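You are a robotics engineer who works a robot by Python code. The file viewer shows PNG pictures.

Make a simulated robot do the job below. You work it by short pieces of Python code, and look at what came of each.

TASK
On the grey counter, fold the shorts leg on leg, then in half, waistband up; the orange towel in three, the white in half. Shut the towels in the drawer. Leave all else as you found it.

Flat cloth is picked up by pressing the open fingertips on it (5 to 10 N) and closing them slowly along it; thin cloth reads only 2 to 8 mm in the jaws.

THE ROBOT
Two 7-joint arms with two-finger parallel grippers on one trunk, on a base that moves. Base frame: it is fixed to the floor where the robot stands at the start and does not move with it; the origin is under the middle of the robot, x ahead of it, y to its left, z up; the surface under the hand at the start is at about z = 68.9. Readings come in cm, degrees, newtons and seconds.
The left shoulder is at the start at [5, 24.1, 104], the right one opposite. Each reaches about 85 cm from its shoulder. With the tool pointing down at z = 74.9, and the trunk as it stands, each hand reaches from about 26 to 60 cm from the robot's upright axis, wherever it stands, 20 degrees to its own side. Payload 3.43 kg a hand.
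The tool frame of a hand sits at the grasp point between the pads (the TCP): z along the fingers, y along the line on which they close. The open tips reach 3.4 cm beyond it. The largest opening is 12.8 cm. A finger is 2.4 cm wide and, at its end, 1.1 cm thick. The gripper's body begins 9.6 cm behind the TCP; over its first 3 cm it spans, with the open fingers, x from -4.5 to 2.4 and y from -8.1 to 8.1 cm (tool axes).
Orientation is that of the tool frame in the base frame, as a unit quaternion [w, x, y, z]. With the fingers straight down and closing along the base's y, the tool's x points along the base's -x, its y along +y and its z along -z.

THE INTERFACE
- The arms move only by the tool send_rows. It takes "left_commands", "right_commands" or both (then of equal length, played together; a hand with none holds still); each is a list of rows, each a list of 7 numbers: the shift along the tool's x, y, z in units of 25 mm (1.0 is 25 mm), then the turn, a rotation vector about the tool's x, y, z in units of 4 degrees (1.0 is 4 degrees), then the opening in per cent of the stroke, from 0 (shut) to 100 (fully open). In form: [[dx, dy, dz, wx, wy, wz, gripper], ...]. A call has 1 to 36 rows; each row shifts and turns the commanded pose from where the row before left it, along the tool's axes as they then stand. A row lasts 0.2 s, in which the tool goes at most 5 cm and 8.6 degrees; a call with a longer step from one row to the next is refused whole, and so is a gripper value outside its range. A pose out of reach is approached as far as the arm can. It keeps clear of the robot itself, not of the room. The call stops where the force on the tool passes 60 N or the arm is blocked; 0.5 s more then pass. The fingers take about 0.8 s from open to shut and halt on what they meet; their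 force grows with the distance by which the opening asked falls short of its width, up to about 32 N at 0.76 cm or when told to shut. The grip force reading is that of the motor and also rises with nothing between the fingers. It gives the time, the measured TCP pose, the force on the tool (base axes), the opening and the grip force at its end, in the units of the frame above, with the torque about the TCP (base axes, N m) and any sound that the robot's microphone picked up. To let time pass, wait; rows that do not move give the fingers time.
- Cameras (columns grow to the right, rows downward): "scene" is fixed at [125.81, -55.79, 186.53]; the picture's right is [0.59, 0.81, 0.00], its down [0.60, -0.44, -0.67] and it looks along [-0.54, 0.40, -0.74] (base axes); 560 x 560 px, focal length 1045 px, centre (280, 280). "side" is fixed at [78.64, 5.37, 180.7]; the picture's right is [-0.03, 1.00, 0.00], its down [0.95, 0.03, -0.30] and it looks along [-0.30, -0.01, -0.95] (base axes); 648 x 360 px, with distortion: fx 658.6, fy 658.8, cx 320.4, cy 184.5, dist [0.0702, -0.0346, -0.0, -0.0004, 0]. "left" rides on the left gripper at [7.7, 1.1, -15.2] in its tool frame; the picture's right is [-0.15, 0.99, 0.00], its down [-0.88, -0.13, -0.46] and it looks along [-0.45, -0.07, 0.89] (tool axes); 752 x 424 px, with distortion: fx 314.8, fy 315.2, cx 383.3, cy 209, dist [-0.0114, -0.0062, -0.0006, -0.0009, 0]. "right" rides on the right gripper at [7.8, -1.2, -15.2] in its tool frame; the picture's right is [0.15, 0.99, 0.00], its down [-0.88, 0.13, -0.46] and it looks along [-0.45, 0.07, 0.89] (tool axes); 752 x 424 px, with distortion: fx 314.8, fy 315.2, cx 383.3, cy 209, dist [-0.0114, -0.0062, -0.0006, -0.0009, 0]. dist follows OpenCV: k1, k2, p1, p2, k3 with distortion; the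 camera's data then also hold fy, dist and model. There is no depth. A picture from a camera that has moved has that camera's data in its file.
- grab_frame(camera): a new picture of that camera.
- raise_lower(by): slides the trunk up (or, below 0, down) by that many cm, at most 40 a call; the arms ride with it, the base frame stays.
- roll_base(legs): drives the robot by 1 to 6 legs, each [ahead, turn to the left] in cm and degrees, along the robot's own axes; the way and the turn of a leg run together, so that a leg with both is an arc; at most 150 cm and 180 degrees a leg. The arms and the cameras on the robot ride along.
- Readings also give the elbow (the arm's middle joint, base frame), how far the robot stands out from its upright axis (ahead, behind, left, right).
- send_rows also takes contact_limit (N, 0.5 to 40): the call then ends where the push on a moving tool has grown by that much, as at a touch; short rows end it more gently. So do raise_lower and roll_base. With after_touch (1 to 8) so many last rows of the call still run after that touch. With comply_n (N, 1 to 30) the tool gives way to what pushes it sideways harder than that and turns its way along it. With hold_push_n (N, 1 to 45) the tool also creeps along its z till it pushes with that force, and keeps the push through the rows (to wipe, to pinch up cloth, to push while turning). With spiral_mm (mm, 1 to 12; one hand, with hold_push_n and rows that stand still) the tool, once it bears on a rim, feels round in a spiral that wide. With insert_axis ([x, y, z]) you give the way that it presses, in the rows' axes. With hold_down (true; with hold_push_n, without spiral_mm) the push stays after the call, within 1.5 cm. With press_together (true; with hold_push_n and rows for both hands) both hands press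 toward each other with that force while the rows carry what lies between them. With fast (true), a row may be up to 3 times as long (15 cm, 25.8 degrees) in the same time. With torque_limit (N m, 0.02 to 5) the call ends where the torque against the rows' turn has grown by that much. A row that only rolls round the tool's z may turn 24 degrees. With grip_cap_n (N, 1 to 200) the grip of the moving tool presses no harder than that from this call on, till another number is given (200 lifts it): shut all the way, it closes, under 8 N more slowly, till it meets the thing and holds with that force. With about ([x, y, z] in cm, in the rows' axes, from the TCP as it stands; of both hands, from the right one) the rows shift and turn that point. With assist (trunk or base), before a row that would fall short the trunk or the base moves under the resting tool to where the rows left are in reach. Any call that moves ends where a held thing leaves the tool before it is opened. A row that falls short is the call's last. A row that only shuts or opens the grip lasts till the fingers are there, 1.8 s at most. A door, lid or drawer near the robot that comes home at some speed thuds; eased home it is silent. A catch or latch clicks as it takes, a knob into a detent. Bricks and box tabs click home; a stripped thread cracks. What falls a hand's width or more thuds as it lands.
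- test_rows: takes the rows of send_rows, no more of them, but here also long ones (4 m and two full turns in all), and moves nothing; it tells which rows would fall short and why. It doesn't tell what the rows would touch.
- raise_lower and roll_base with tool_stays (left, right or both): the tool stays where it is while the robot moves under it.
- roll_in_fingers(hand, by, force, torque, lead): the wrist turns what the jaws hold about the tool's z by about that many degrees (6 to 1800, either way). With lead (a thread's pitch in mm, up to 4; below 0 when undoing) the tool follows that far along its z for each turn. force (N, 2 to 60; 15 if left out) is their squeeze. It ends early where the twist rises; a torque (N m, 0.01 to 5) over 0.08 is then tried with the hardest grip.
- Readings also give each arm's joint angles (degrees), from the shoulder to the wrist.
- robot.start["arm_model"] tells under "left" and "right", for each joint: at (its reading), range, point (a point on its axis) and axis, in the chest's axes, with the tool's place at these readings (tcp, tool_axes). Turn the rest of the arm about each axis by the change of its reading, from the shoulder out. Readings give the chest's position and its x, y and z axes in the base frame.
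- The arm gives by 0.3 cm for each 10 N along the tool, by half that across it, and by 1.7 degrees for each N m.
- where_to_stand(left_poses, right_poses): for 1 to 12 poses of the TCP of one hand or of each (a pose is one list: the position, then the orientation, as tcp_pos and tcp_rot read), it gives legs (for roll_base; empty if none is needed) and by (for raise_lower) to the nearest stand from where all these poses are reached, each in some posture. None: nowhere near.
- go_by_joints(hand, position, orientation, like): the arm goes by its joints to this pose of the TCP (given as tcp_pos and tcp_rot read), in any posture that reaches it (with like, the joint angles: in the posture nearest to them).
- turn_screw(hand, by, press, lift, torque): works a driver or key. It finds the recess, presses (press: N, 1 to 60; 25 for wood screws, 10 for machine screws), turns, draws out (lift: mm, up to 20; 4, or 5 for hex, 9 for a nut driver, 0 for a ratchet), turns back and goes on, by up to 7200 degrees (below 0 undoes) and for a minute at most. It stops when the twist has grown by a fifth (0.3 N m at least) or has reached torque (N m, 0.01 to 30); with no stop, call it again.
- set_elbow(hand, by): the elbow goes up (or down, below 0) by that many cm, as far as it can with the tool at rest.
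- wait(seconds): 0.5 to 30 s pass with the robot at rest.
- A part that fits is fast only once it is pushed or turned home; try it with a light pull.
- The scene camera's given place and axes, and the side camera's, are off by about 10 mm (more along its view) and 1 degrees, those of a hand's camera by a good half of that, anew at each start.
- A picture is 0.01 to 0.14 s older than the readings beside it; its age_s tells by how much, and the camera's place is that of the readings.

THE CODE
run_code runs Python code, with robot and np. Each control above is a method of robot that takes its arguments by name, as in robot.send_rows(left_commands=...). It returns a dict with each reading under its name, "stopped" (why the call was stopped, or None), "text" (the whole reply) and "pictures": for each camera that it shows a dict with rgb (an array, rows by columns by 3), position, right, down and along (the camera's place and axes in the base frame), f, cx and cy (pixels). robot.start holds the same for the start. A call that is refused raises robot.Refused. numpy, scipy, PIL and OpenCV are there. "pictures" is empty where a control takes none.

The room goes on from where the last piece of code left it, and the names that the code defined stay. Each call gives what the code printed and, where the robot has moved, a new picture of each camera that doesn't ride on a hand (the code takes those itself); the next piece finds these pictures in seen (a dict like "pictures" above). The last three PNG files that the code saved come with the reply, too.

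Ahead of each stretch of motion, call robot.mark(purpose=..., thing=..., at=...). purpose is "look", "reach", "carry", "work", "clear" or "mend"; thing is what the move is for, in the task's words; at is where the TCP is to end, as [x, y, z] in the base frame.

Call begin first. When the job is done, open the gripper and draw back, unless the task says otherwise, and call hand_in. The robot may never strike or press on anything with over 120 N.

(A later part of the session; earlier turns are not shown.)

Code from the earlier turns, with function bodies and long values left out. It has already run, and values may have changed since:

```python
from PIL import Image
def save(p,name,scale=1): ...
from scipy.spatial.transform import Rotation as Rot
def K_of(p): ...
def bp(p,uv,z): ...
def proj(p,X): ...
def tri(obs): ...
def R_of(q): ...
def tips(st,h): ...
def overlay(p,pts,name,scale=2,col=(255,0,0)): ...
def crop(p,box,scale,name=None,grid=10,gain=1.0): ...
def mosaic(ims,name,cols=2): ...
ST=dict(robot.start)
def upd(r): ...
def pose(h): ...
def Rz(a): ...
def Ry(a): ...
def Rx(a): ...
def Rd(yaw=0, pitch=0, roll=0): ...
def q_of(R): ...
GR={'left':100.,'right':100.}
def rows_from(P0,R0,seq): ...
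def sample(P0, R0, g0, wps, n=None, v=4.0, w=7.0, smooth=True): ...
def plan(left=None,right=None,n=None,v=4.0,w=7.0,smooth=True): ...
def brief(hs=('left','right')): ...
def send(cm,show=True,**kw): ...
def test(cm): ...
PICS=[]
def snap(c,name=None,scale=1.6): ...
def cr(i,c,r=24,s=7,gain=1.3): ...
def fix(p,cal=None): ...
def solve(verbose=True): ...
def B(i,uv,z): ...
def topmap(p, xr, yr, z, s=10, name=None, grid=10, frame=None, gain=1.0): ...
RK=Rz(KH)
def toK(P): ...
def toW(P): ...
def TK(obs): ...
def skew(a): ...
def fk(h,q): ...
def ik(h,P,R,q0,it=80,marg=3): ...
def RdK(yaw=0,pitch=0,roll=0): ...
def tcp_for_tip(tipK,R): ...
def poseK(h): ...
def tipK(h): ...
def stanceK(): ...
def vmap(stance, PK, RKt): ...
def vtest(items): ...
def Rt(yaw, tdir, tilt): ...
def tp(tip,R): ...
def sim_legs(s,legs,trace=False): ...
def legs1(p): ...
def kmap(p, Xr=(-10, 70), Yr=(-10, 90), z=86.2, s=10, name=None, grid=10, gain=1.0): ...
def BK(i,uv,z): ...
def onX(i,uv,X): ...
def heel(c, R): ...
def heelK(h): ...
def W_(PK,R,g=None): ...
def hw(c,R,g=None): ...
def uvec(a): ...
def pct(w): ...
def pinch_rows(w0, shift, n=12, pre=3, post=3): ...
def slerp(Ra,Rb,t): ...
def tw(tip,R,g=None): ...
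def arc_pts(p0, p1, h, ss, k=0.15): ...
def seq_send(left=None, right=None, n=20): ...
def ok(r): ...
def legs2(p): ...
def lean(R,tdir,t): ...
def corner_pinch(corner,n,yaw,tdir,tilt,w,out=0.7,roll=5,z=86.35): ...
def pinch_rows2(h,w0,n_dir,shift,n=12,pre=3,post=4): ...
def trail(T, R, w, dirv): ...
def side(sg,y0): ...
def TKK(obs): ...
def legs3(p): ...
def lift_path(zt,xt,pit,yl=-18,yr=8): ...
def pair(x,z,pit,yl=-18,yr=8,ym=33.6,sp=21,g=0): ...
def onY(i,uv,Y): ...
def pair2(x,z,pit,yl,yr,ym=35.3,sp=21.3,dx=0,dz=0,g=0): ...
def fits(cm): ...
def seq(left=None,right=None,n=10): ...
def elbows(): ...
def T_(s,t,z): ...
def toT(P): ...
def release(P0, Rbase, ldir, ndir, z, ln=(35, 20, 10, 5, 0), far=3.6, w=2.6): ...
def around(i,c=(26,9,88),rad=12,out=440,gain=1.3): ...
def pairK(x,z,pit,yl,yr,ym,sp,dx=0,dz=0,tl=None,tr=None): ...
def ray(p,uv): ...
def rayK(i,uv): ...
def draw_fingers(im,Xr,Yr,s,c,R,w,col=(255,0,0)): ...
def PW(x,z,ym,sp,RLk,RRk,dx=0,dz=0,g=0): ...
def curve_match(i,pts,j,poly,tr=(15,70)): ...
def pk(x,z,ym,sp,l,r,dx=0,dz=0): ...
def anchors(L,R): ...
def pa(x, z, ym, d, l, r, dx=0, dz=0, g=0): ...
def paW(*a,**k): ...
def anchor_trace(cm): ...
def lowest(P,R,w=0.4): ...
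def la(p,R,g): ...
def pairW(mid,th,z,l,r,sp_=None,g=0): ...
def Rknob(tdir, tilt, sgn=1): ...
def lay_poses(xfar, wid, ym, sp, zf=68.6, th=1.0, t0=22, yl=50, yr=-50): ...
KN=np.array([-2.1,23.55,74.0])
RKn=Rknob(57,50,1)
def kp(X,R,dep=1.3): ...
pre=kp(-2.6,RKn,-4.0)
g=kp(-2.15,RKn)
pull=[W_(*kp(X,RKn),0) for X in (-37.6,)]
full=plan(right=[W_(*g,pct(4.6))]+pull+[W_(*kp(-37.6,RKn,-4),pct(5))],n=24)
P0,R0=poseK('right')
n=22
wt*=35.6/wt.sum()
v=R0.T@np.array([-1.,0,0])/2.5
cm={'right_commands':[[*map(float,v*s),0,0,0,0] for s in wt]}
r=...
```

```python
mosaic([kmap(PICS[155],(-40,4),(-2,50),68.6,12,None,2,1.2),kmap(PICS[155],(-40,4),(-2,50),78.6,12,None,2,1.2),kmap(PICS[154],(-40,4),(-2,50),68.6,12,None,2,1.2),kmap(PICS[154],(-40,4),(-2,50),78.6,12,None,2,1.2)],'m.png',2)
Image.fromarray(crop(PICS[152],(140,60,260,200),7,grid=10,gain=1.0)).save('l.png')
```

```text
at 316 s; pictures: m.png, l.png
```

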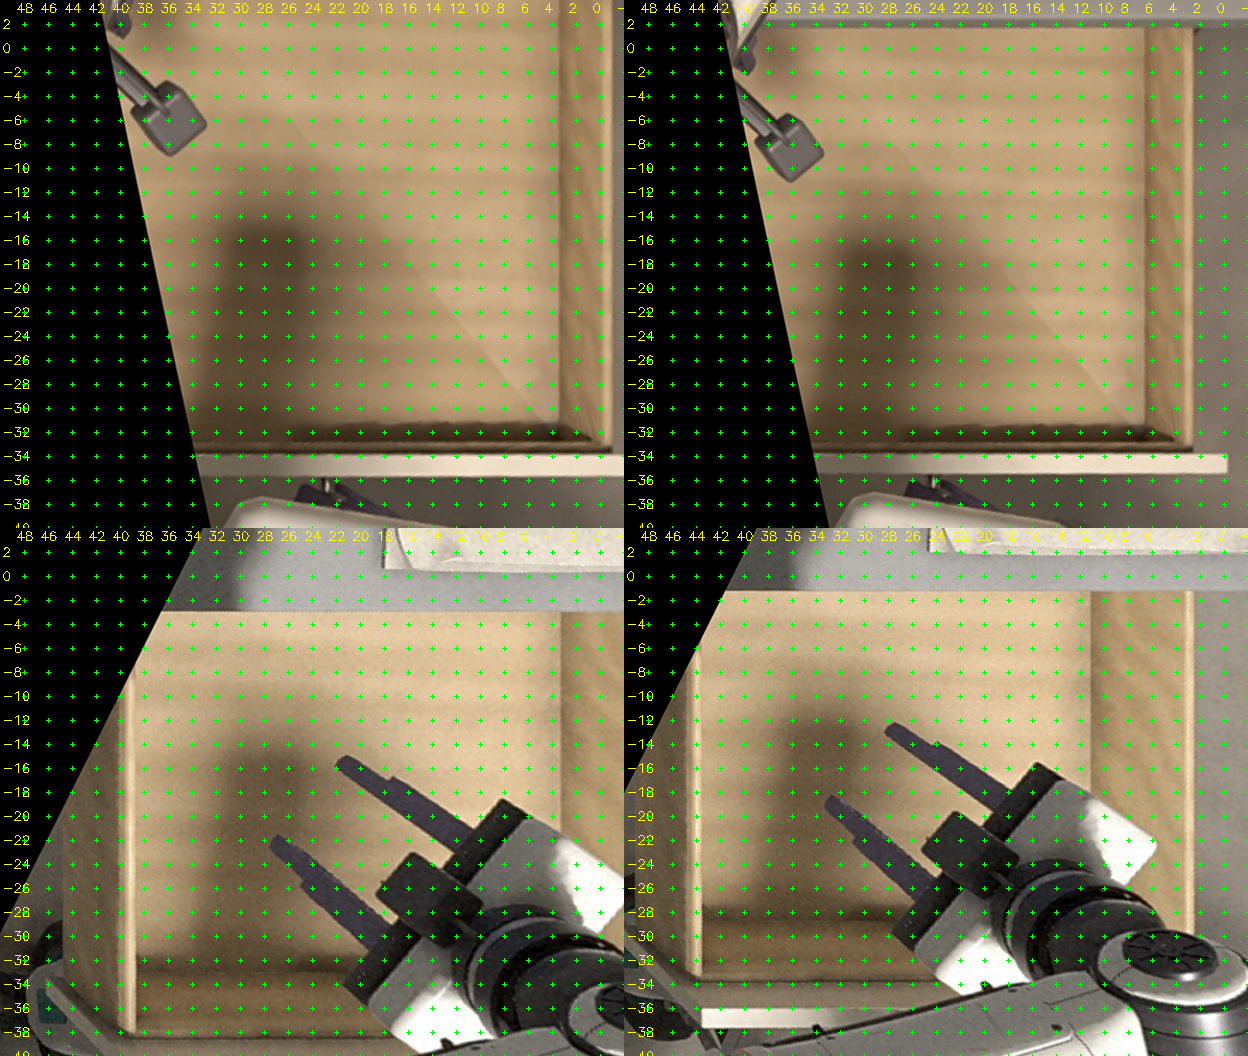

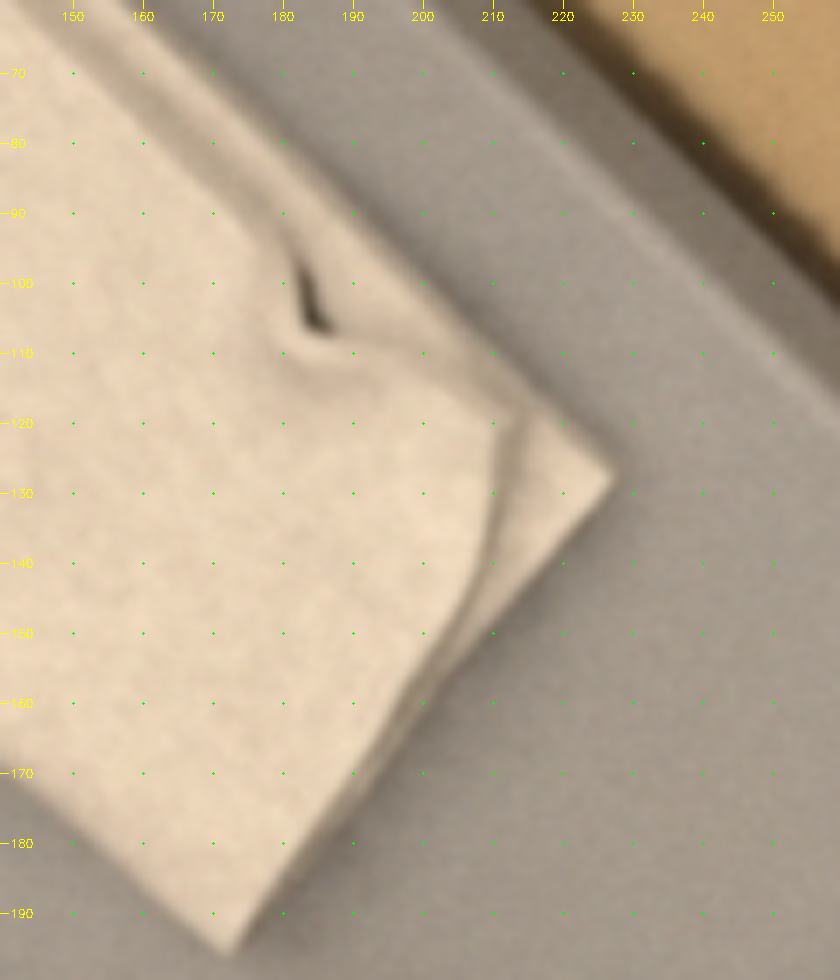

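```python
cl,Rl=corner_pinch((2.9,29.8),-42,48,0,0,5.5,out=0.55,roll=9,z=86.3);cr_,Rr=corner_pinch((2.9,4.9),42,-48,0,0,5.5,out=0.55,roll=9,z=86.3)
Rk0=poseK('right')[1];t0=tipK('right')
Rw=[tw(t0-4.5*Rk0[:,2]+[-.3,0,0],Rk0,pct(5.5)),tw([-39,14,85],slerp(Rk0,Rt(-30,70,25),0.6),pct(5.5)),tw([-32,9,92],Rt(-35,60,20),pct(5.5)),tw([-14,6.5,95],Rt(-45,45,12),pct(5.5)),hw(cr_+[0,0,4],Rr,pct(5.5))]
L0,RL0=poseK('left')
Lw=[W_(L0,RL0,pct(5.5)),W_(L0,RL0,pct(5.5)),tw([-8,39,98],slerp(RL0,Rl,.3),pct(5.5)),tw([-2,33,95],slerp(RL0,Rl,.7),pct(5.5)),hw(cl+[0,0,4],Rl,pct(5.5))]
cm=seq(Lw,Rw,22)
r=test(cm)
```

```text
23 rows: right hand would fall short: row 6, 7, 8, 9, 10, 11, 12, 13, 14, 15, 16, 17, 18, 19, 20 (row 6: joint 1, 4, 5 at its end (1 is at the shoulder); short by 0.5 cm and 1.0 degrees; another posture of the arm reaches the last pose; with assist the robot looks for a place from which the rows are in reach)
at 316 s; pictures: scene, side
```

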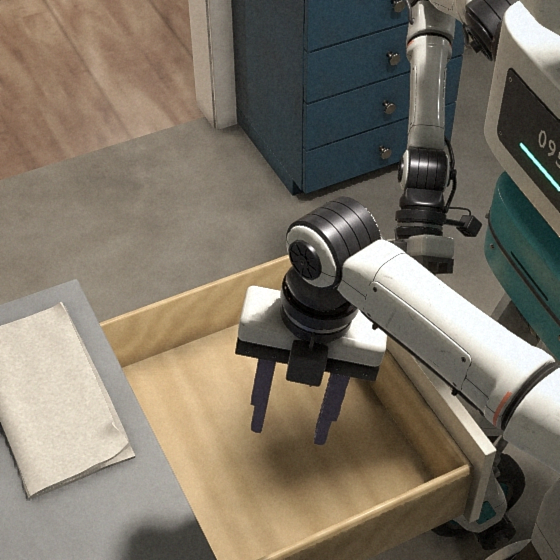

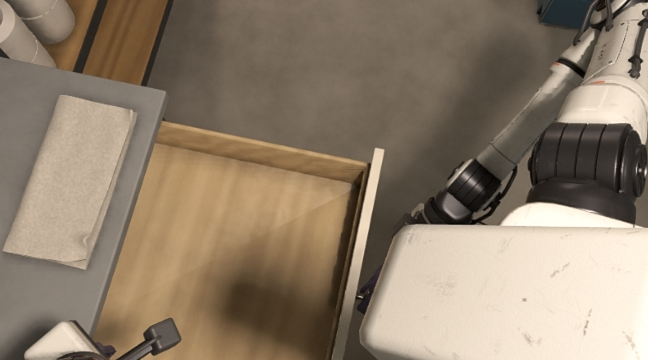

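```python
Rw=[tw(t0-4.5*Rk0[:,2]+[-.3,0,0],Rk0,pct(5.5)),tw([-39.5,14,81.5],Rknob(74,50),pct(5.5)),tw([-37.5,9,87.5],Rknob(92,42),pct(5.5)),tw([-28,7.5,91],Rt(-20,90,25),pct(5.5)),tw([-13,6.5,93.5],Rt(-42,55,12),pct(5.5)),hw(cr_+[0,0,4],Rr,pct(5.5))]
Lw=[W_(L0,RL0,pct(5.5)),W_(L0,RL0,pct(5.5)),W_(L0,RL0,pct(5.5)),tw([-8,39,98],slerp(RL0,Rl,.3),pct(5.5)),tw([-2,33,95],slerp(RL0,Rl,.7),pct(5.5)),hw(cl+[0,0,4],Rl,pct(5.5))]
cm=seq(Lw,Rw,22)
r=test(cm)
def hand_pts(P,R,w):
    pts=[(a,s*b,3.4) for a in(-1.2,1.2) for s in(1,-1) for b in(w/2,w/2+1.1)]
    pts+=[(a,s*(w/2+b),z) for a in(-1.3,1.3) for s in(1,-1) for z,b in((0,1.8),(-3,2.3),(-6,2.6),(-9.6,3))]
    pts+=[(a,b,z) for a in np.linspace(-4.5,2.4,4) for b in np.linspace(-8.1,8.1,9) for z in(-9.6,-12.6)]
    pts+=[(7.8+a,b,-15.2+z) for a in(-2.3,2.3) for b in(-3.4,0,3.4) for z in(1,-3)]
    pts+=[(4.5*np.cos(t),4.5*np.sin(t),z) for t in np.arange(0,6.28,.785) for z in(-15,-19,-24)]
    return P+np.array(pts)@R.T
def boxd(p,lo,hi): 
    q=np.maximum(np.maximum(np.array(lo)-p,p-np.array(hi)),0);ins=np.minimum(p-np.array(lo),np.array(hi)-p).min(1);return np.where(ins>0,-ins,np.linalg.norm(q,axis=1))
def clearance(cm,face,skip=()):
    B_={'panel':([face,1.4,66],[face+1.6,45.6,82.9]),'front':([face+1.6,2.2,67],[face+2.8,44.8,78.6]),'wallR':([face,2.2,67],[0,3.3,78.6]),'wallL':([face,43.7,67],[0,44.8,78.6]),'slab':([0,0,83],[62,81.5,85.8]),'floor':([face,2.2,66],[20,44.8,68.6])}
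    res={}
    for h in('left','right'):
        if h+'_commands' not in cm: continue
        P,R=poseK(h)
        for k,row in enumerate(cm[h+'_commands']):
            row=np.array(row);P=P+R@row[:3]*2.5;R=R@Rot.from_rotvec(row[3:6]*4,degrees=True).as_matrix();pts=hand_pts(P,R,row[6]*.128)
            for nm,(lo,hi) in B_.items():
                if nm in skip: continue
                d_=boxd(pts,lo,hi).min()
                if d_<res.get((h,nm),(99,))[0]: res[(h,nm)]=(round(float(d_),1),k+1)
    print({k:v for k,v in res.items() if v[0]<6})
clearance(cm,-35.4)
```

```text
24 rows: right hand would fall short: row 7, 8, 23, 24 (row 7: joint 1, 7 at its end (1 is at the shoulder); short by 3.0 cm and 4.0 degrees; another posture of the arm reaches the last pose; with assist the robot looks for a place from which the rows are in reach)
{('left', 'slab'): (3.9, 24), ('right', 'panel'): (1.1, 1), ('right', 'front'): (2.7, 1), ('right', 'wallR'): (5.3, 6), ('right', 'slab'): (3.9, 24), ('right', 'floor'): (4.3, 1)}
at 316 s; pictures: scene, side
```

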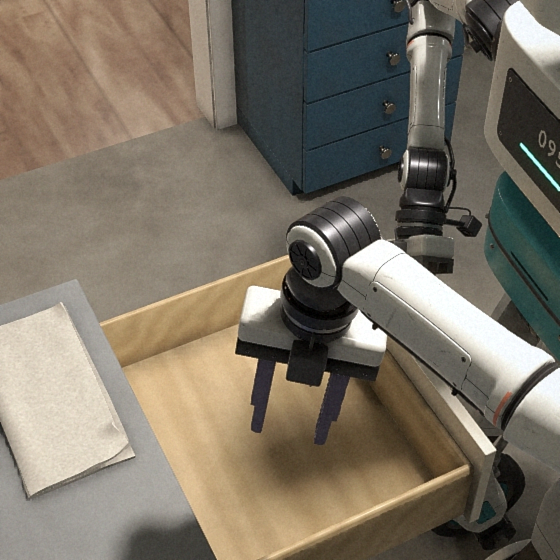

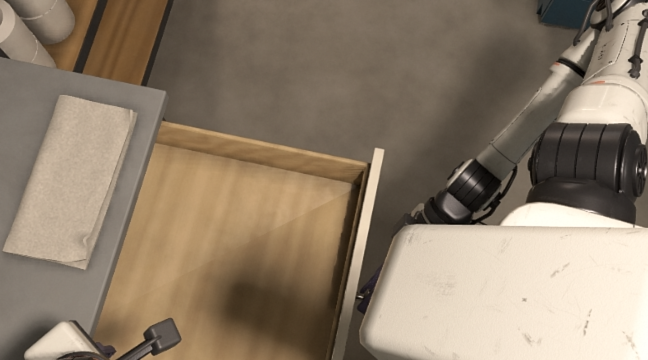

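```python
def spin(R,a): return R@Rot.from_rotvec([0,0,a],degrees=True).as_matrix()
cr_,Rr=corner_pinch((2.9,4.9),42,-48,-48,5,5.5,out=0.55,roll=9,z=86.3)
best=None
for nm,W in {
 'a':[([-40.5,14,81],spin(Rknob(68,50),15)),([-39,8,87.5],spin(Rknob(85,42),35)),([-28,7,91],Rt(-50,80,22))],
 'b':[([-40.5,12,79],spin(Rknob(66,50),20)),([-39,4,87],spin(Rknob(80,40),40)),([-27,4,91],Rt(-50,70,20))],
 'c':[([-40.5,16,82],spin(Rknob(75,45),20)),([-38,11,88],spin(Rknob(110,35),40)),([-27,8,91],Rt(-50,110,20))],
 'd':[([-40.5,10,77],spin(Rknob(62,48),25)),([-39,-1,84],Rt(-45,70,32)),([-26,0,90],Rt(-50,60,18))],
 }.items():
    Rw=[tw(t0-4.5*Rk0[:,2]+[-.3,0,0],Rk0,pct(5.5))]+[tw(p,R_,pct(5.5)) for p,R_ in W]+[tw([-12,5.5,93],Rt(-48,45,12),pct(5.5)),hw(cr_+[0,0,4],Rr,pct(5.5))]
    cm=seq(Lw,Rw,22);print(nm,end=' ');r=test(cm);clearance(cm,-35.4)
    if ok(r) and best is None: best=cm
```

```text
a 23 rows: right hand would fall short: row 22, 23 (row 22: joint 1, 2 at its end (1 is at the shoulder); short by 2.9 cm and 1.0 degrees; another posture of the arm reaches the last pose; with assist the robot looks for a place from which the rows are in reach)
{('left', 'slab'): (3.9, 23), ('right', 'panel'): (1.0, 1), ('right', 'front'): (2.6, 1), ('right', 'slab'): (3.9, 23), ('right', 'floor'): (4.3, 1)}
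b 23 rows: right hand would fall short: row 22, 23 (row 22: joint 1, 2 at its end (1 is at the shoulder); short by 3.0 cm and 1.0 degrees; another posture of the arm reaches the last pose; with assist the robot looks for a place from which the rows are in reach)
{('left', 'slab'): (3.9, 23), ('right', 'panel'): (1.0, 1), ('right', 'front'): (2.6, 1), ('right', 'wallR'): (5.5, 10), ('right', 'slab'): (3.9, 23), ('right', 'floor'): (4.4, 1)}
c 24 rows: right hand would fall short: row 23, 24 (row 23: joint 1, 2 at its end (1 is at the shoulder); short by 2.9 cm and 1.0 degrees; another posture of the arm reaches the last pose; with assist the robot looks for a place from which the rows are in reach)
{('left', 'slab'): (3.9, 24), ('right', 'panel'): (1.0, 1), ('right', 'front'): (2.6, 1), ('right', 'slab'): (3.9, 24), ('right', 'floor'): (4.2, 1)}
d 24 rows: right hand would fall short: row 23, 24 (row 23: joint 1, 2 at its end (1 is at the shoulder); short by 3.1 cm and 1.0 degrees; another posture of the arm reaches the last pose; with assist the robot looks for a place from which the rows are in reach)
{('left', 'slab'): (3.9, 24), ('right', 'panel'): (1.0, 1), ('right', 'front'): (2.6, 1), ('right', 'wallR'): (3.3, 10), ('right', 'slab'): (3.9, 24), ('right', 'floor'): (4.4, 1)}
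at 316 s; pictures: scene, side
```

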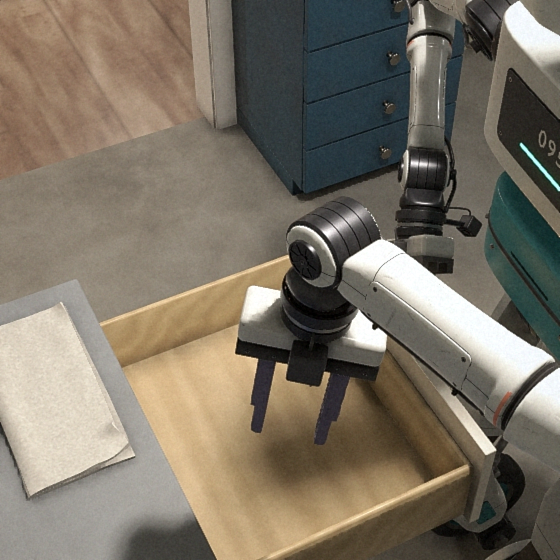

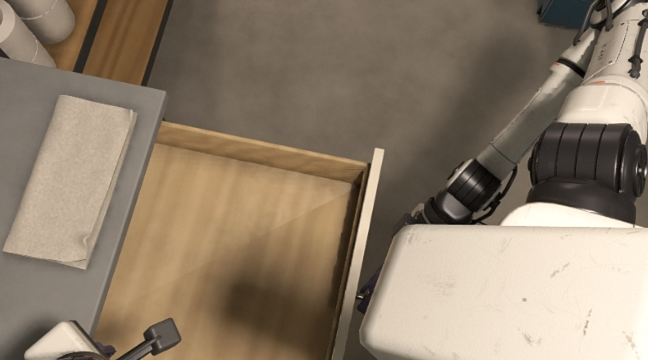

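```python
best={}
for nm,W in {
 'e':[([-40,12,76],Rt(-25,85,45)),([-39,-1,76],Rt(-45,100,30)),([-27,-4,78],Rt(-50,90,18)),([-15,-1,88],Rt(-50,60,14))],
 'f':[([-40,14,78],Rt(-30,95,40)),([-39,8,84],Rt(-50,150,25)),([-32,7,87],Rt(-50,160,22)),([-15,6,90],Rt(-50,90,10))],
 'g':[([-40.5,14,75],Rt(-25,80,35)),([-40,2,74],Rt(-45,90,15)),([-32,-6,75],Rt(-50,90,8)),([-16,-4,86],Rt(-50,60,10))],
 'h':[([-40.5,18,78],Rt(-30,85,35)),([-39.5,16,84.5],Rt(-50,160,22)),([-31,14,86.5],Rt(-50,180,20)),([-15,9,89],Rt(-50,90,8))],
 }.items():
    Rw=[tw(t0-4.5*Rk0[:,2]+[-.3,0,0],Rk0,pct(5.5))]+[tw(p,R_,pct(5.5)) for p,R_ in W]+[hw(cr_+[0,0,4],Rr,pct(5.5))]
    cm=seq(Lw,Rw,22);print(nm,end=' ');r=test(cm);clearance(cm,-35.4)
    if ok(r): best[nm]=cm
```

```text
e 30 rows: right hand would fall short: row 29, 30 (row 29: joint 1, 2 at its end (1 is at the shoulder); short by 2.9 cm and 1.0 degrees; another posture of the arm reaches the last pose; with assist the robot looks for a place from which the rows are in reach)
{('left', 'slab'): (3.9, 30), ('right', 'panel'): (-0.0, 14), ('right', 'front'): (1.9, 14), ('right', 'wallR'): (0.3, 14), ('right', 'slab'): (3.9, 30), ('right', 'floor'): (4.4, 1)}
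f 32 rows: every row is in reach
{('left', 'slab'): (3.9, 32), ('right', 'panel'): (0.1, 16), ('right', 'front'): (2.6, 1), ('right', 'wallR'): (5.4, 9), ('right', 'slab'): (3.9, 32), ('right', 'floor'): (4.4, 1)}
g 33 rows: every row is in reach
{('left', 'slab'): (3.9, 33), ('right', 'panel'): (-0.2, 17), ('right', 'front'): (1.8, 17), ('right', 'wallR'): (0.2, 17), ('right', 'slab'): (3.8, 32), ('right', 'floor'): (4.4, 1)}
h 33 rows: right hand would fall short: row 8, 9, 12, 13, 14, 15, 16, 17, 18, 19 (row 8: joint 4 at its end (1 is at the shoulder); short by 0.4 cm and 3.0 degrees; another posture of the arm reaches the last pose; with assist the robot looks for a place from which the rows are in reach)
{('left', 'slab'): (3.9, 33), ('right', 'panel'): (0.8, 17), ('right', 'front'): (2.5, 1), ('right', 'slab'): (3.9, 33), ('right', 'floor'): (4.3, 1)}
at 316 s; pictures: scene, side
```

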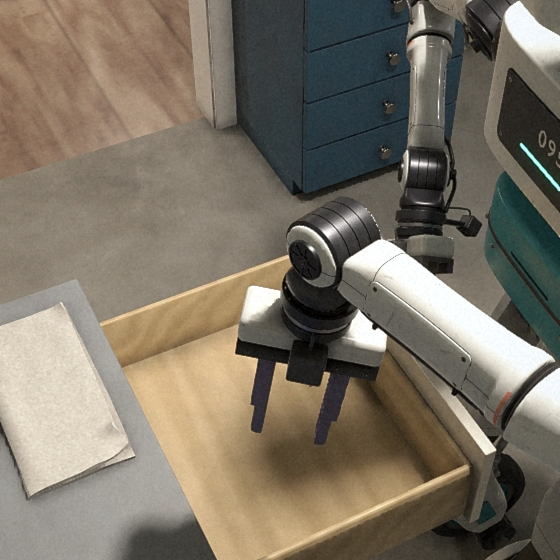

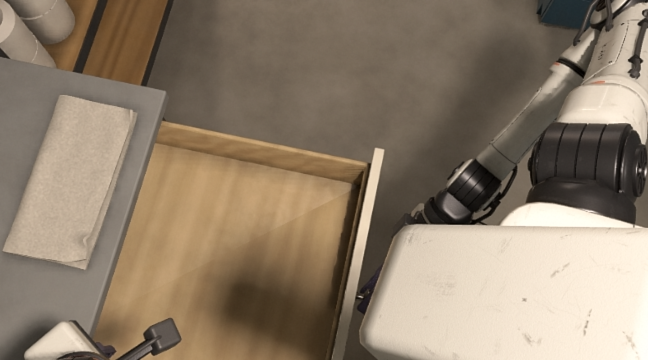

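```python
best={}
for nm,W in {
 'f2':[([-41.5,13,79],Rt(-30,95,38)),([-41,7,85.5],Rt(-50,145,26)),([-33,6,88.5],Rt(-50,155,22)),([-15,6,91],Rt(-50,90,10))],
 'f3':[([-41.5,12,79],Rt(-30,92,36)),([-41,5,85.5],Rt(-50,135,22)),([-32,4,88],Rt(-50,140,17)),([-15,5,90.5],Rt(-50,80,10))],
 'f4':[([-42,11,79],Rt(-30,95,36)),([-41.5,3,85],Rt(-50,140,24)),([-33,2,88],Rt(-50,155,20)),([-15,4,90.5],Rt(-50,90,9))],
 }.items():
    Rw=[tw(t0-4.0*Rk0[:,2]+[-.8,0,0],slerp(Rk0,W[0][1],0.2),pct(5.5))]+[tw(p,R_,pct(5.5)) for p,R_ in W]+[hw(cr_+[0,0,4],Rr,pct(5.5))]
    cm={**plan(right=Rw,v=4.0,w=7.5)}
    n=len(cm['right_commands'])
    print(nm,end=' ');r=test(cm);clearance(cm,-35.4)
    if ok(r): best[nm]=(cm,Rw)
```

```text
f2 26 rows: every row is in reach
{('right', 'panel'): (1.8, 1), ('right', 'front'): (3.4, 1), ('right', 'slab'): (3.9, 26), ('right', 'floor'): (4.9, 1)}
f3 25 rows: right hand would fall short: row 23, 24, 25 (row 23: joint 1, 2 at its end (1 is at the shoulder); short by 0.4 cm and 0.0 degrees; another posture of the arm reaches the last pose; with assist the robot looks for a place from which the rows are in reach)
{('right', 'panel'): (1.8, 1), ('right', 'front'): (3.4, 1), ('right', 'slab'): (3.9, 25), ('right', 'floor'): (4.9, 1)}
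f4 26 rows: right hand would fall short: row 24, 25, 26 (row 24: joint 1, 2 at its end (1 is at the shoulder); short by 0.8 cm and 0.0 degrees; another posture of the arm reaches the last pose; with assist the robot looks for a place from which the rows are in reach)
{('right', 'panel'): (1.7, 1), ('right', 'front'): (3.3, 1), ('right', 'slab'): (3.9, 26), ('right', 'floor'): (4.9, 1)}
at 316 s; pictures: scene, side
```

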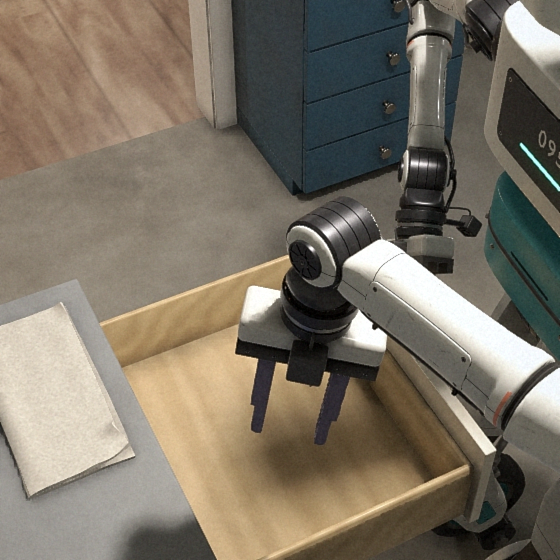

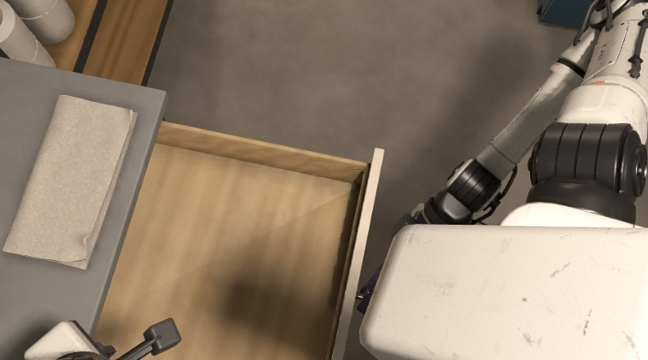

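```python
robot.mark(purpose='clear',thing='drawer',at=toW([-30,6,92]).tolist())
send({'right_commands':[[0,0,0,0,0,0,pct(5.5)]]},show=False)
Rw=best['f2'][1]
cm=plan(right=Rw,v=4.0,w=7.5);n=len(cm['right_commands'])
r=test(cm);clearance(cm,-35.4)
if ok(r):
    k=n-8
    send({'right_commands':cm['right_commands'][:k]});print(tipK('right'),elbows())
```

```text
26 rows: right hand would fall short: row 24, 25, 26 (row 24: joint 1, 2 at its end (1 is at the shoulder); short by 0.5 cm and 0.0 degrees; another posture of the arm reaches the last pose; with assist the robot looks for a place from which the rows are in reach)
{('right', 'panel'): (1.8, 1), ('right', 'front'): (3.4, 1), ('right', 'slab'): (3.9, 26), ('right', 'floor'): (4.0, 1)}
at 317 s; pictures: scene, side
```

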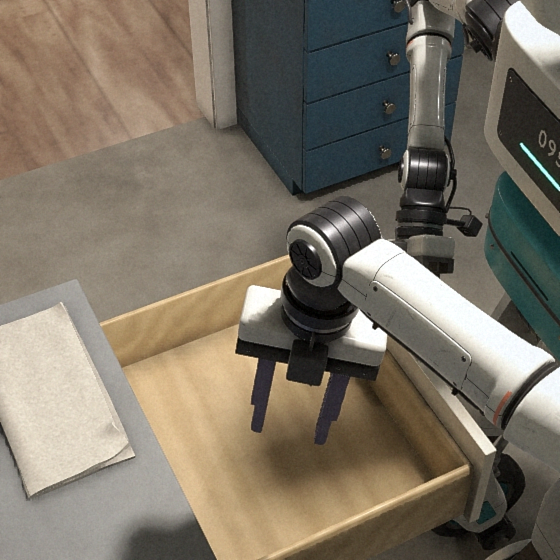

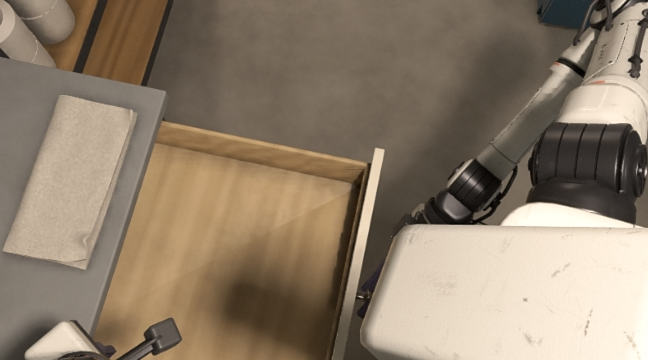

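```python
from scipy.optimize import least_squares
def FK(h,q):
    m=robot.start['arm_model'][h];R=np.eye(3);t=np.zeros(3);pts=[]
    for i in range(7):
        a=np.array(m['axis'][i]);a=a/np.linalg.norm(a);p=np.array(m['point'][i]);Ri=Rot.from_rotvec(a*(q[i]-m['at'][i]),degrees=True).as_matrix()
        pts.append(R@p+t);t=R@(p-Ri@p)+t;R=R@Ri
    A=np.array(ST['chest axes']).reshape(3,3).T;c0=np.array(ST['chest position'])
    TA_=np.array(m['tool_axes']).T
    return toK(A@(R@np.array(m['tcp'])+t)+c0),RK.T@A@R@TA_,[toK(A@p+c0) for p in pts]
q0=np.array(ST['right_joint angles']);P,R,pts=FK('right',q0);print(P,poseK('right')[0],np.abs(R-poseK('right')[1]).max(),pts[3],toK(ST['right_elbow']))
def IKj(h,P,R,q,fixj,val):
    def f(x):
        p,r,_=FK(h,x);return np.r_[p-P,Rot.from_matrix(r@R.T).as_rotvec()*30,(x[fixj]-val)*.3]
    s=least_squares(f,q);return s.x,s.cost
q=q0.copy()
for j1 in range(-30,70,10):
    q,c_=IKj('right',P,R,q,0,j1);print(np.round(q),round(c_,3),FK('right',q)[2][3])
```

```text
[-38.74  22.2   75.27] [-38.71  22.25  75.33] 0.0017128930831921303 [-63.32 -15.61 103.6 ] [-63.32 -15.58 103.6 ]
[ -30.   67.  -40.  136. -168.   18. -104.] 0.0 [-62.8  -15.83 103.77]
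[ -20.   71.  -51.  136. -183.   17.  -87.] 0.0 [-60.44 -16.7  104.55]
[ -10.   73.  -62.  136. -193.   18.  -74.] 0.0 [-58.64 -17.18 105.11]
[  -0.   74.  -73.  136. -201.   19.  -65.] 0.0 [-57.13 -17.48 105.56]
[  10.   75.  -84.  136. -208.   20.  -57.] 0.0 [-55.76 -17.67 105.95]
[  20.   75.  -95.  136. -213.   21.  -50.] 0.0 [-54.43 -17.79 106.32]
[  30.   74. -106.  136. -217.   23.  -44.] 0.0 [-53.04 -17.84 106.69]
[  40.   73. -117.  136. -222.   25.  -38.] 0.0 [-51.51 -17.8  107.09]
[  50.   71. -128.  136. -226.   27.  -32.] 0.0 [-49.66 -17.64 107.54]
[  60.   68. -139.  136. -230.   31.  -25.] 0.0 [-47.21 -17.23 108.1 ]
at 317 s; pictures: none, as the robot has not moved
```

```python
def clr(cm,face):
    import io,contextlib
    s=io.StringIO()
    with contextlib.redirect_stdout(s): clearance(cm,face)
    return s.getvalue().strip()
Rk0=poseK('right')[1];t0=tipK('right')
probe=tw([8,18,92],Rt(-48,45,10),pct(5.5))
fam={
 'p1':[([-41,14,76],Rt(-30,100,35)),([-41,10,79],Rt(-50,160,28)),([-40,9,85.5],Rt(-55,180,35)),([-32,8,87],Rt(-55,180,25)),([-15,6,90],Rt(-50,100,8))],
 'p2':[([-41.5,15,76],Rt(-30,95,30)),([-42,12,78],Rt(-50,150,16)),([-40.5,10,85.5],Rt(-55,175,28)),([-32,8,87],Rt(-55,180,20)),([-15,6,90],Rt(-50,100,8))],
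 'p3':[([-41.5,12,74],Rt(-28,82,34)),([-41,-2,73],Rt(-45,90,12)),([-33,-7.5,74],Rt(-50,90,5)),([-22,-6,83],Rt(-50,70,8)),([-10,1,91],Rt(-48,50,10))],
 'p4':[([-41.5,12,76],Rt(-30,95,36)),([-41,3,79],Rt(-50,145,28)),([-38,1,85.5],Rt(-55,165,32)),([-30,2,87],Rt(-55,165,22)),([-14,4,90],Rt(-50,90,8))],
 'p5':[([-41.5,13,79],Rt(-30,95,38)),([-41,7,85.5],Rt(-50,155,30)),([-33,6,87.5],Rt(-50,170,30)),([-15,6,90],Rt(-50,110,10))],
}
good={}
for nm,W in fam.items():
    Rw=[tw(t0-4.0*Rk0[:,2]+[-.8,0,0],slerp(Rk0,W[0][1],0.2),pct(5.5))]+[tw(p,R_,pct(5.5)) for p,R_ in W]+[hw(cr_+[0,0,4],Rr,pct(5.5))]
    cm=plan(right=Rw,v=4.5,w=8)
    n=len(cm['right_commands'])
    P1,R1=Rw[-1][:2]
    ext=rows_from(P1,R1,[probe])
    r=robot.test_rows(right_commands=(cm['right_commands']+ext)[:36])
    print(nm,n,r['text'][:150],clr(cm,-35.4))
    if ok(r): good[nm]=(cm,Rw)
```

```text
p1 26 every row is in reach {('right', 'panel'): (-0.4, 10), ('right', 'front'): (2.4, 11), ('right', 'wallR'): (5.5, 6), ('right', 'slab'): (3.9, 26), ('right', 'floor'): (4.1, 1)}
p2 25 right hand would fall short: row 3, 4 (row 3: joint 4 at its end (1 is at the shoulder); short by 1.7 cm and 7.0 degrees; another posture of the arm r {('right', 'panel'): (0.6, 11), ('right', 'front'): (3.5, 1), ('right', 'slab'): (3.9, 25), ('right', 'floor'): (4.2, 1)}
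p3 24 every row is in reach {('right', 'panel'): (1.7, 9), ('right', 'front'): (3.5, 1), ('right', 'wallR'): (2.2, 9), ('right', 'slab'): (3.9, 24), ('right', 'floor'): (4.4, 1)}
p4 25 every row is in reach {('right', 'panel'): (-0.0, 10), ('right', 'front'): (2.7, 11), ('right', 'wallR'): (2.4, 12), ('right', 'slab'): (3.9, 25), ('right', 'floor'): (4.2, 1)}
p5 24 right hand would fall short: row 23, 24, 25 (row 23: joint 1, 2 at its end (1 is at the shoulder); short by 4.2 cm and 3.0 degrees; another posture of {('right', 'panel'): (1.9, 1), ('right', 'front'): (3.5, 1), ('right', 'slab'): (3.9, 24), ('right', 'floor'): (4.1, 1)}
at 317 s; pictures: scene, side
```

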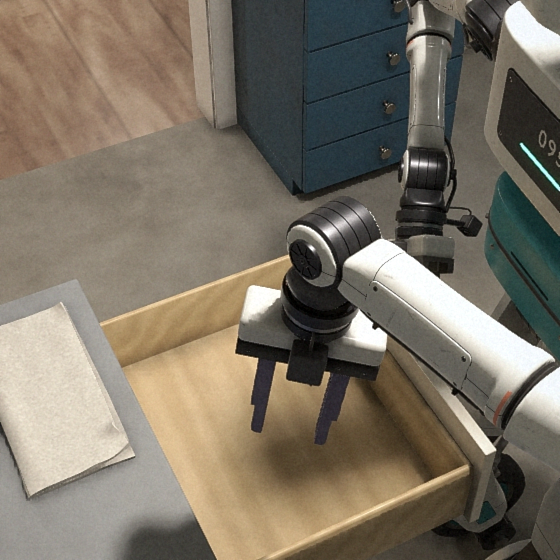

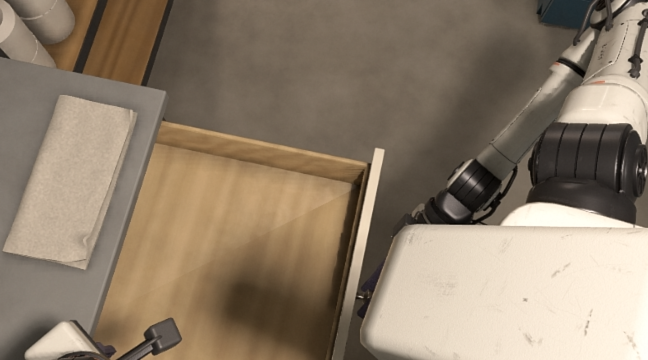

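```python
W=[([-42,12,74],Rt(-28,82,34)),([-42,-3,73],Rt(-45,90,12)),([-34,-8.8,73.5],Rt(-50,90,5)),([-22,-7,82.5],Rt(-50,70,8)),([-10,1,91.5],Rt(-48,50,10))]
Rw=[tw(t0-4.0*Rk0[:,2]+[-.8,0,0],slerp(Rk0,W[0][1],0.2),pct(5.5))]+[tw(p,R_,pct(5.5)) for p,R_ in W]+[hw(cr_+[0,0,4],Rr,pct(5.5))]
cmR=plan(right=Rw,v=4.2,w=7.5);n=len(cmR['right_commands'])
cmL=plan(left=[tw([-2,33,95],slerp(RL0,Rl,.7),pct(5.5)),hw(cl+[0,0,4],Rl,pct(5.5))],n=12)
cm={'right_commands':cmR['right_commands'],'left_commands':[[0,0,0,0,0,0,GR['left']]]*(n-12)+cmL['left_commands']}
r=test(cm);clearance(cm,-35.4)
r2=robot.test_rows(right_commands=cmR['right_commands']+rows_from(*Rw[-1][:2],[probe]));print(r2['text'])
if ok(r) and ok(r2):
    robot.mark(purpose='reach',thing='white towel',at=toW(heel(cr_,Rr)).tolist())
    send(cm)
    a=snap('left');b=snap('right');ims=[]
    for p_,c_,R_ in ((a,cl,Rl),(b,cr_,Rr)):
        Xr=(c_[0]-8,c_[0]+8);Yr=(c_[1]-8,c_[1]+8)
        im=kmap(p_,Xr,Yr,86.5,36,None,2,1.2);draw_fingers(im,Xr,Yr,36,c_,R_,5.5);ims.append(im)
    mosaic(ims,'m.png')
```

```text
26 rows: every row is in reach
{('left', 'slab'): (3.9, 26), ('right', 'panel'): (1.9, 1), ('right', 'front'): (3.5, 1), ('right', 'wallR'): (3.0, 9), ('right', 'slab'): (3.9, 26), ('right', 'floor'): (4.2, 1)}
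every row is in reach
right P [ 38.43 -26.13  93.83] z [ 0.01 -0.18 -0.98] y [ 0.52 -0.84  0.16] F [-1.4, -0.8, -0.1] w 5.47 gf 0.0 elb [36.9, 7.4, 110.3] J [76.6, 25.2, -55.7, 53.9, -118.0, 94.2, -115.3]
left P [ 61.39 -29.99  93.66] z [-0.13 -0.1  -0.99] y [ 0.79  0.59 -0.16] F [1.0, 1.9, -1.5] w 5.52 gf 0.0 elb [87.8, -8.8, 117.1] J [92.7, -8.6, -95.5, 30.9, -83.9, 80.0, -88.2]
t 323.6 base [80.41, 30.16, -105.2] chest [80.27, 29.96, 115.9] stopped None
pic 156 left
pic 157 right
at 324 s; pictures: scene, side, m.png
```

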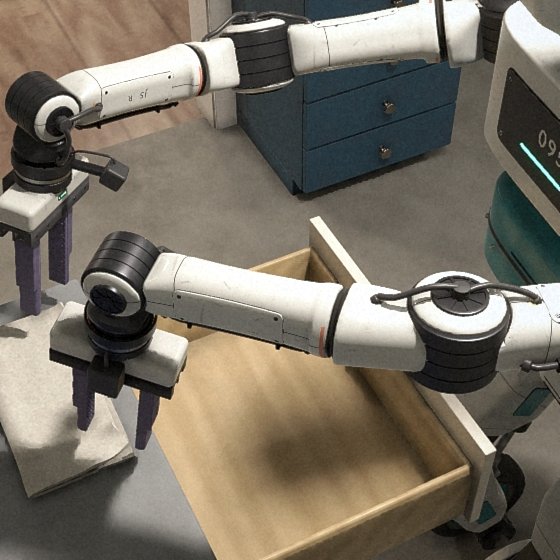

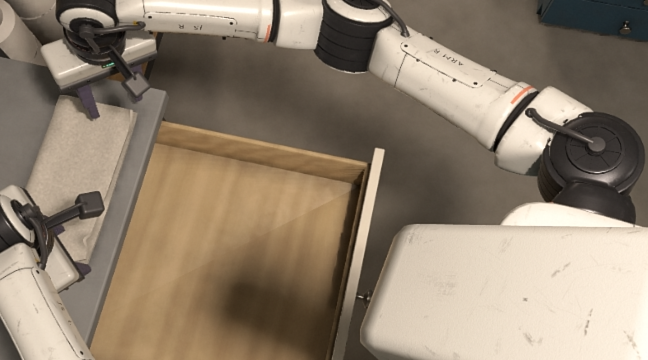

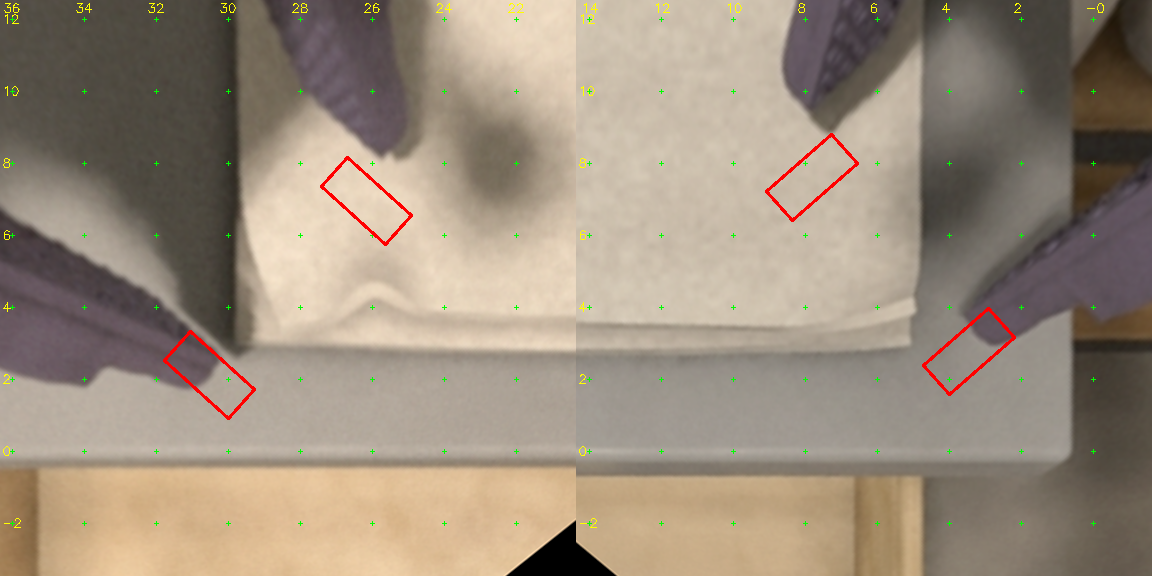

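```python
cl2=cl+[0.05,-0.1,-0.15];cr2=cr_+0.9*uvec(132)+[0,0.1,-0.15]
cm=seq([hw(cl2,Rl,pct(5.5))],[hw(cr2,Rr,pct(5.5))],n=6)
r=test(cm)
r2=test(seq([hw(cl2,Rl),hw(cl2+2.3*uvec(-42),Rl)],[hw(cr2,Rr),hw(cr2+2.3*uvec(42),Rr)],n=8))
if ok(r) and ok(r2):
    robot.mark(purpose='reach',thing='white towel',at=toW(heel(cl2,Rl)).tolist())
    send(cm,contact_limit=7)
    print(heelK('left'),heelK('right'))
    if abs(heelK('left')[2]-86.6)<0.5 and abs(heelK('right')[2]-86.6)<0.5:
        send({'left_commands':pinch_rows2('left',5.5,-42,2.1,n=10,pre=2,post=5),'right_commands':pinch_rows2('right',5.5,42,2.1,n=10,pre=2,post=5)},hold_push_n=6)
        print(tipK('left'),tipK('right'))
    a=snap('left','l.png');b=snap('right','r.png')
```

```text
6 rows: every row is in reach
8 rows: left hand would fall short: row 7, 8 (row 7: the arm is stretched; short by 0.8 cm and 0.0 degrees; no clear posture reaches the last pose from here; it does with the base 10.0 cm ahead and 0.0 to the left; it does with the tool turned by [-9.0, 12.0, 0.0] degrees about the base axes; with assist the robot looks for a place from which the rows are in reach)
at 324 s; pictures: scene, side
```

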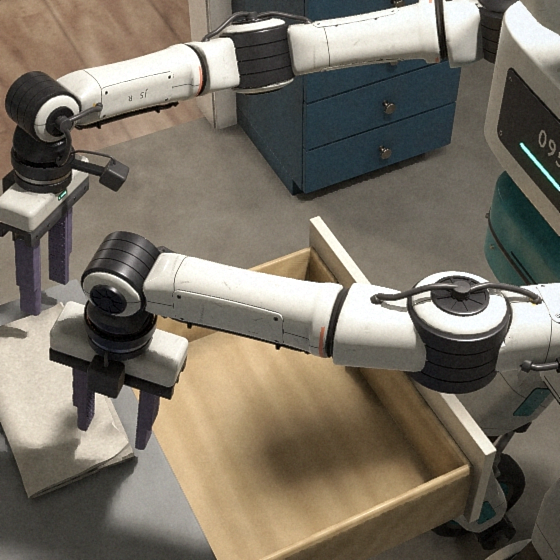

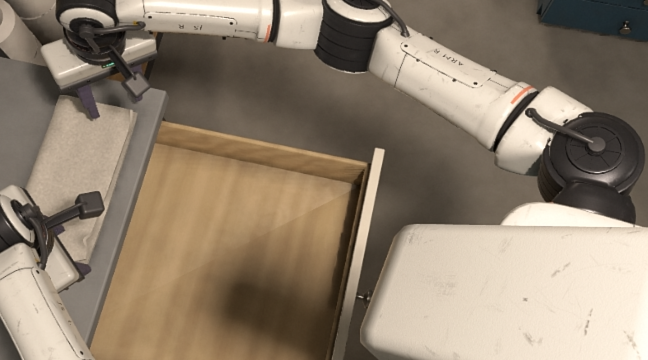

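```python
robot.mark(purpose='reach',thing='white towel',at=toW(heel(cl2,Rl)).tolist())
r=upd(robot.roll_base(legs=[[4,0]],tool_stays='both'));print(r['stopped'],stanceK(),heelK('left'),heelK('right'))
cm=seq([hw(cl2,Rl,pct(5.5))],[hw(cr2,Rr,pct(5.5))],n=6)
r=test(cm)
r2=test(seq([hw(cl2,Rl),hw(cl2+2.3*uvec(-42),Rl)],[hw(cr2,Rr),hw(cr2+2.3*uvec(42),Rr)],n=8))
if ok(r) and ok(r2):
    send(cm,contact_limit=7)
    print(heelK('left'),heelK('right'))
    if abs(heelK('left')[2]-86.6)<0.5 and abs(heelK('right')[2]-86.6)<0.5:
        send({'left_commands':pinch_rows2('left',5.5,-42,2.1,n=10,pre=2,post=5),'right_commands':pinch_rows2('right',5.5,42,2.1,n=10,pre=2,post=5)},hold_push_n=6)
        print(tipK('left'),tipK('right'))
    a=snap('left','l.png');b=snap('right','r.png')
```

```text
None [-54.44  36.4   -4.73] [ 4.75 28.26 90.33] [ 4.69  6.3  90.38]
6 rows: every row is in reach
8 rows: every row is in reach
left P [ 61.37 -30.06  89.96] z [-0.12 -0.09 -0.99] y [ 0.78  0.6  -0.15] F [-2.0, 0.3, 0.2] w 5.52 gf 0.0 elb [91.1, -14.6, 116.1] J [90.8, 0.2, -97.9, 52.6, -86.8, 75.7, -74.5]
right P [ 39.4  -25.7   90.06] z [ 0.   -0.18 -0.98] y [ 0.52 -0.84  0.16] F [-1.9, -1.8, 3.2] w 5.47 gf 0.1 elb [32.9, 7.3, 106.8] J [68.0, 33.0, -56.0, 72.9, -117.1, 93.8, -105.7]
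t 328.0 base [79.77, 26.23, -105.3] chest [79.19, 26.03, 115.9] stopped stopped in row 6 (left hand): the force on the tool changed by as much as was asked; the commanded pose now lies on the row's line, as far along as the tool got
[ 4.66 28.29 86.6 ] [ 3.95  7.14 86.62]
left P [ 59.72 -31.19  89.9 ] z [-0.12 -0.09 -0.99] y [ 0.79  0.6  -0.15] F [2.9, 2.9, 5.3] w 0.77 gf 6.6 elb [88.1, -13.4, 115.5] J [89.8, -5.6, -97.2, 41.5, -86.2, 76.4, -80.2]
right P [ 40.42 -27.47  89.95] z [ 0.01 -0.18 -0.98] y [ 0.51 -0.84  0.16] F [-1.9, 0.3, 6.3] w 0.65 gf 8.1 elb [34.4, 5.6, 107.2] J [69.6, 29.1, -57.0, 67.3, -117.7, 92.7, -106.6]
t 331.8 base [79.77, 26.23, -105.3] chest [79.23, 26.13, 115.91] stopped None
[ 6.08 26.87 86.54] [ 6.18  7.71 86.61]
pic 158 left
pic 159 right
at 332 s; pictures: scene, side, l.png, r.png
```

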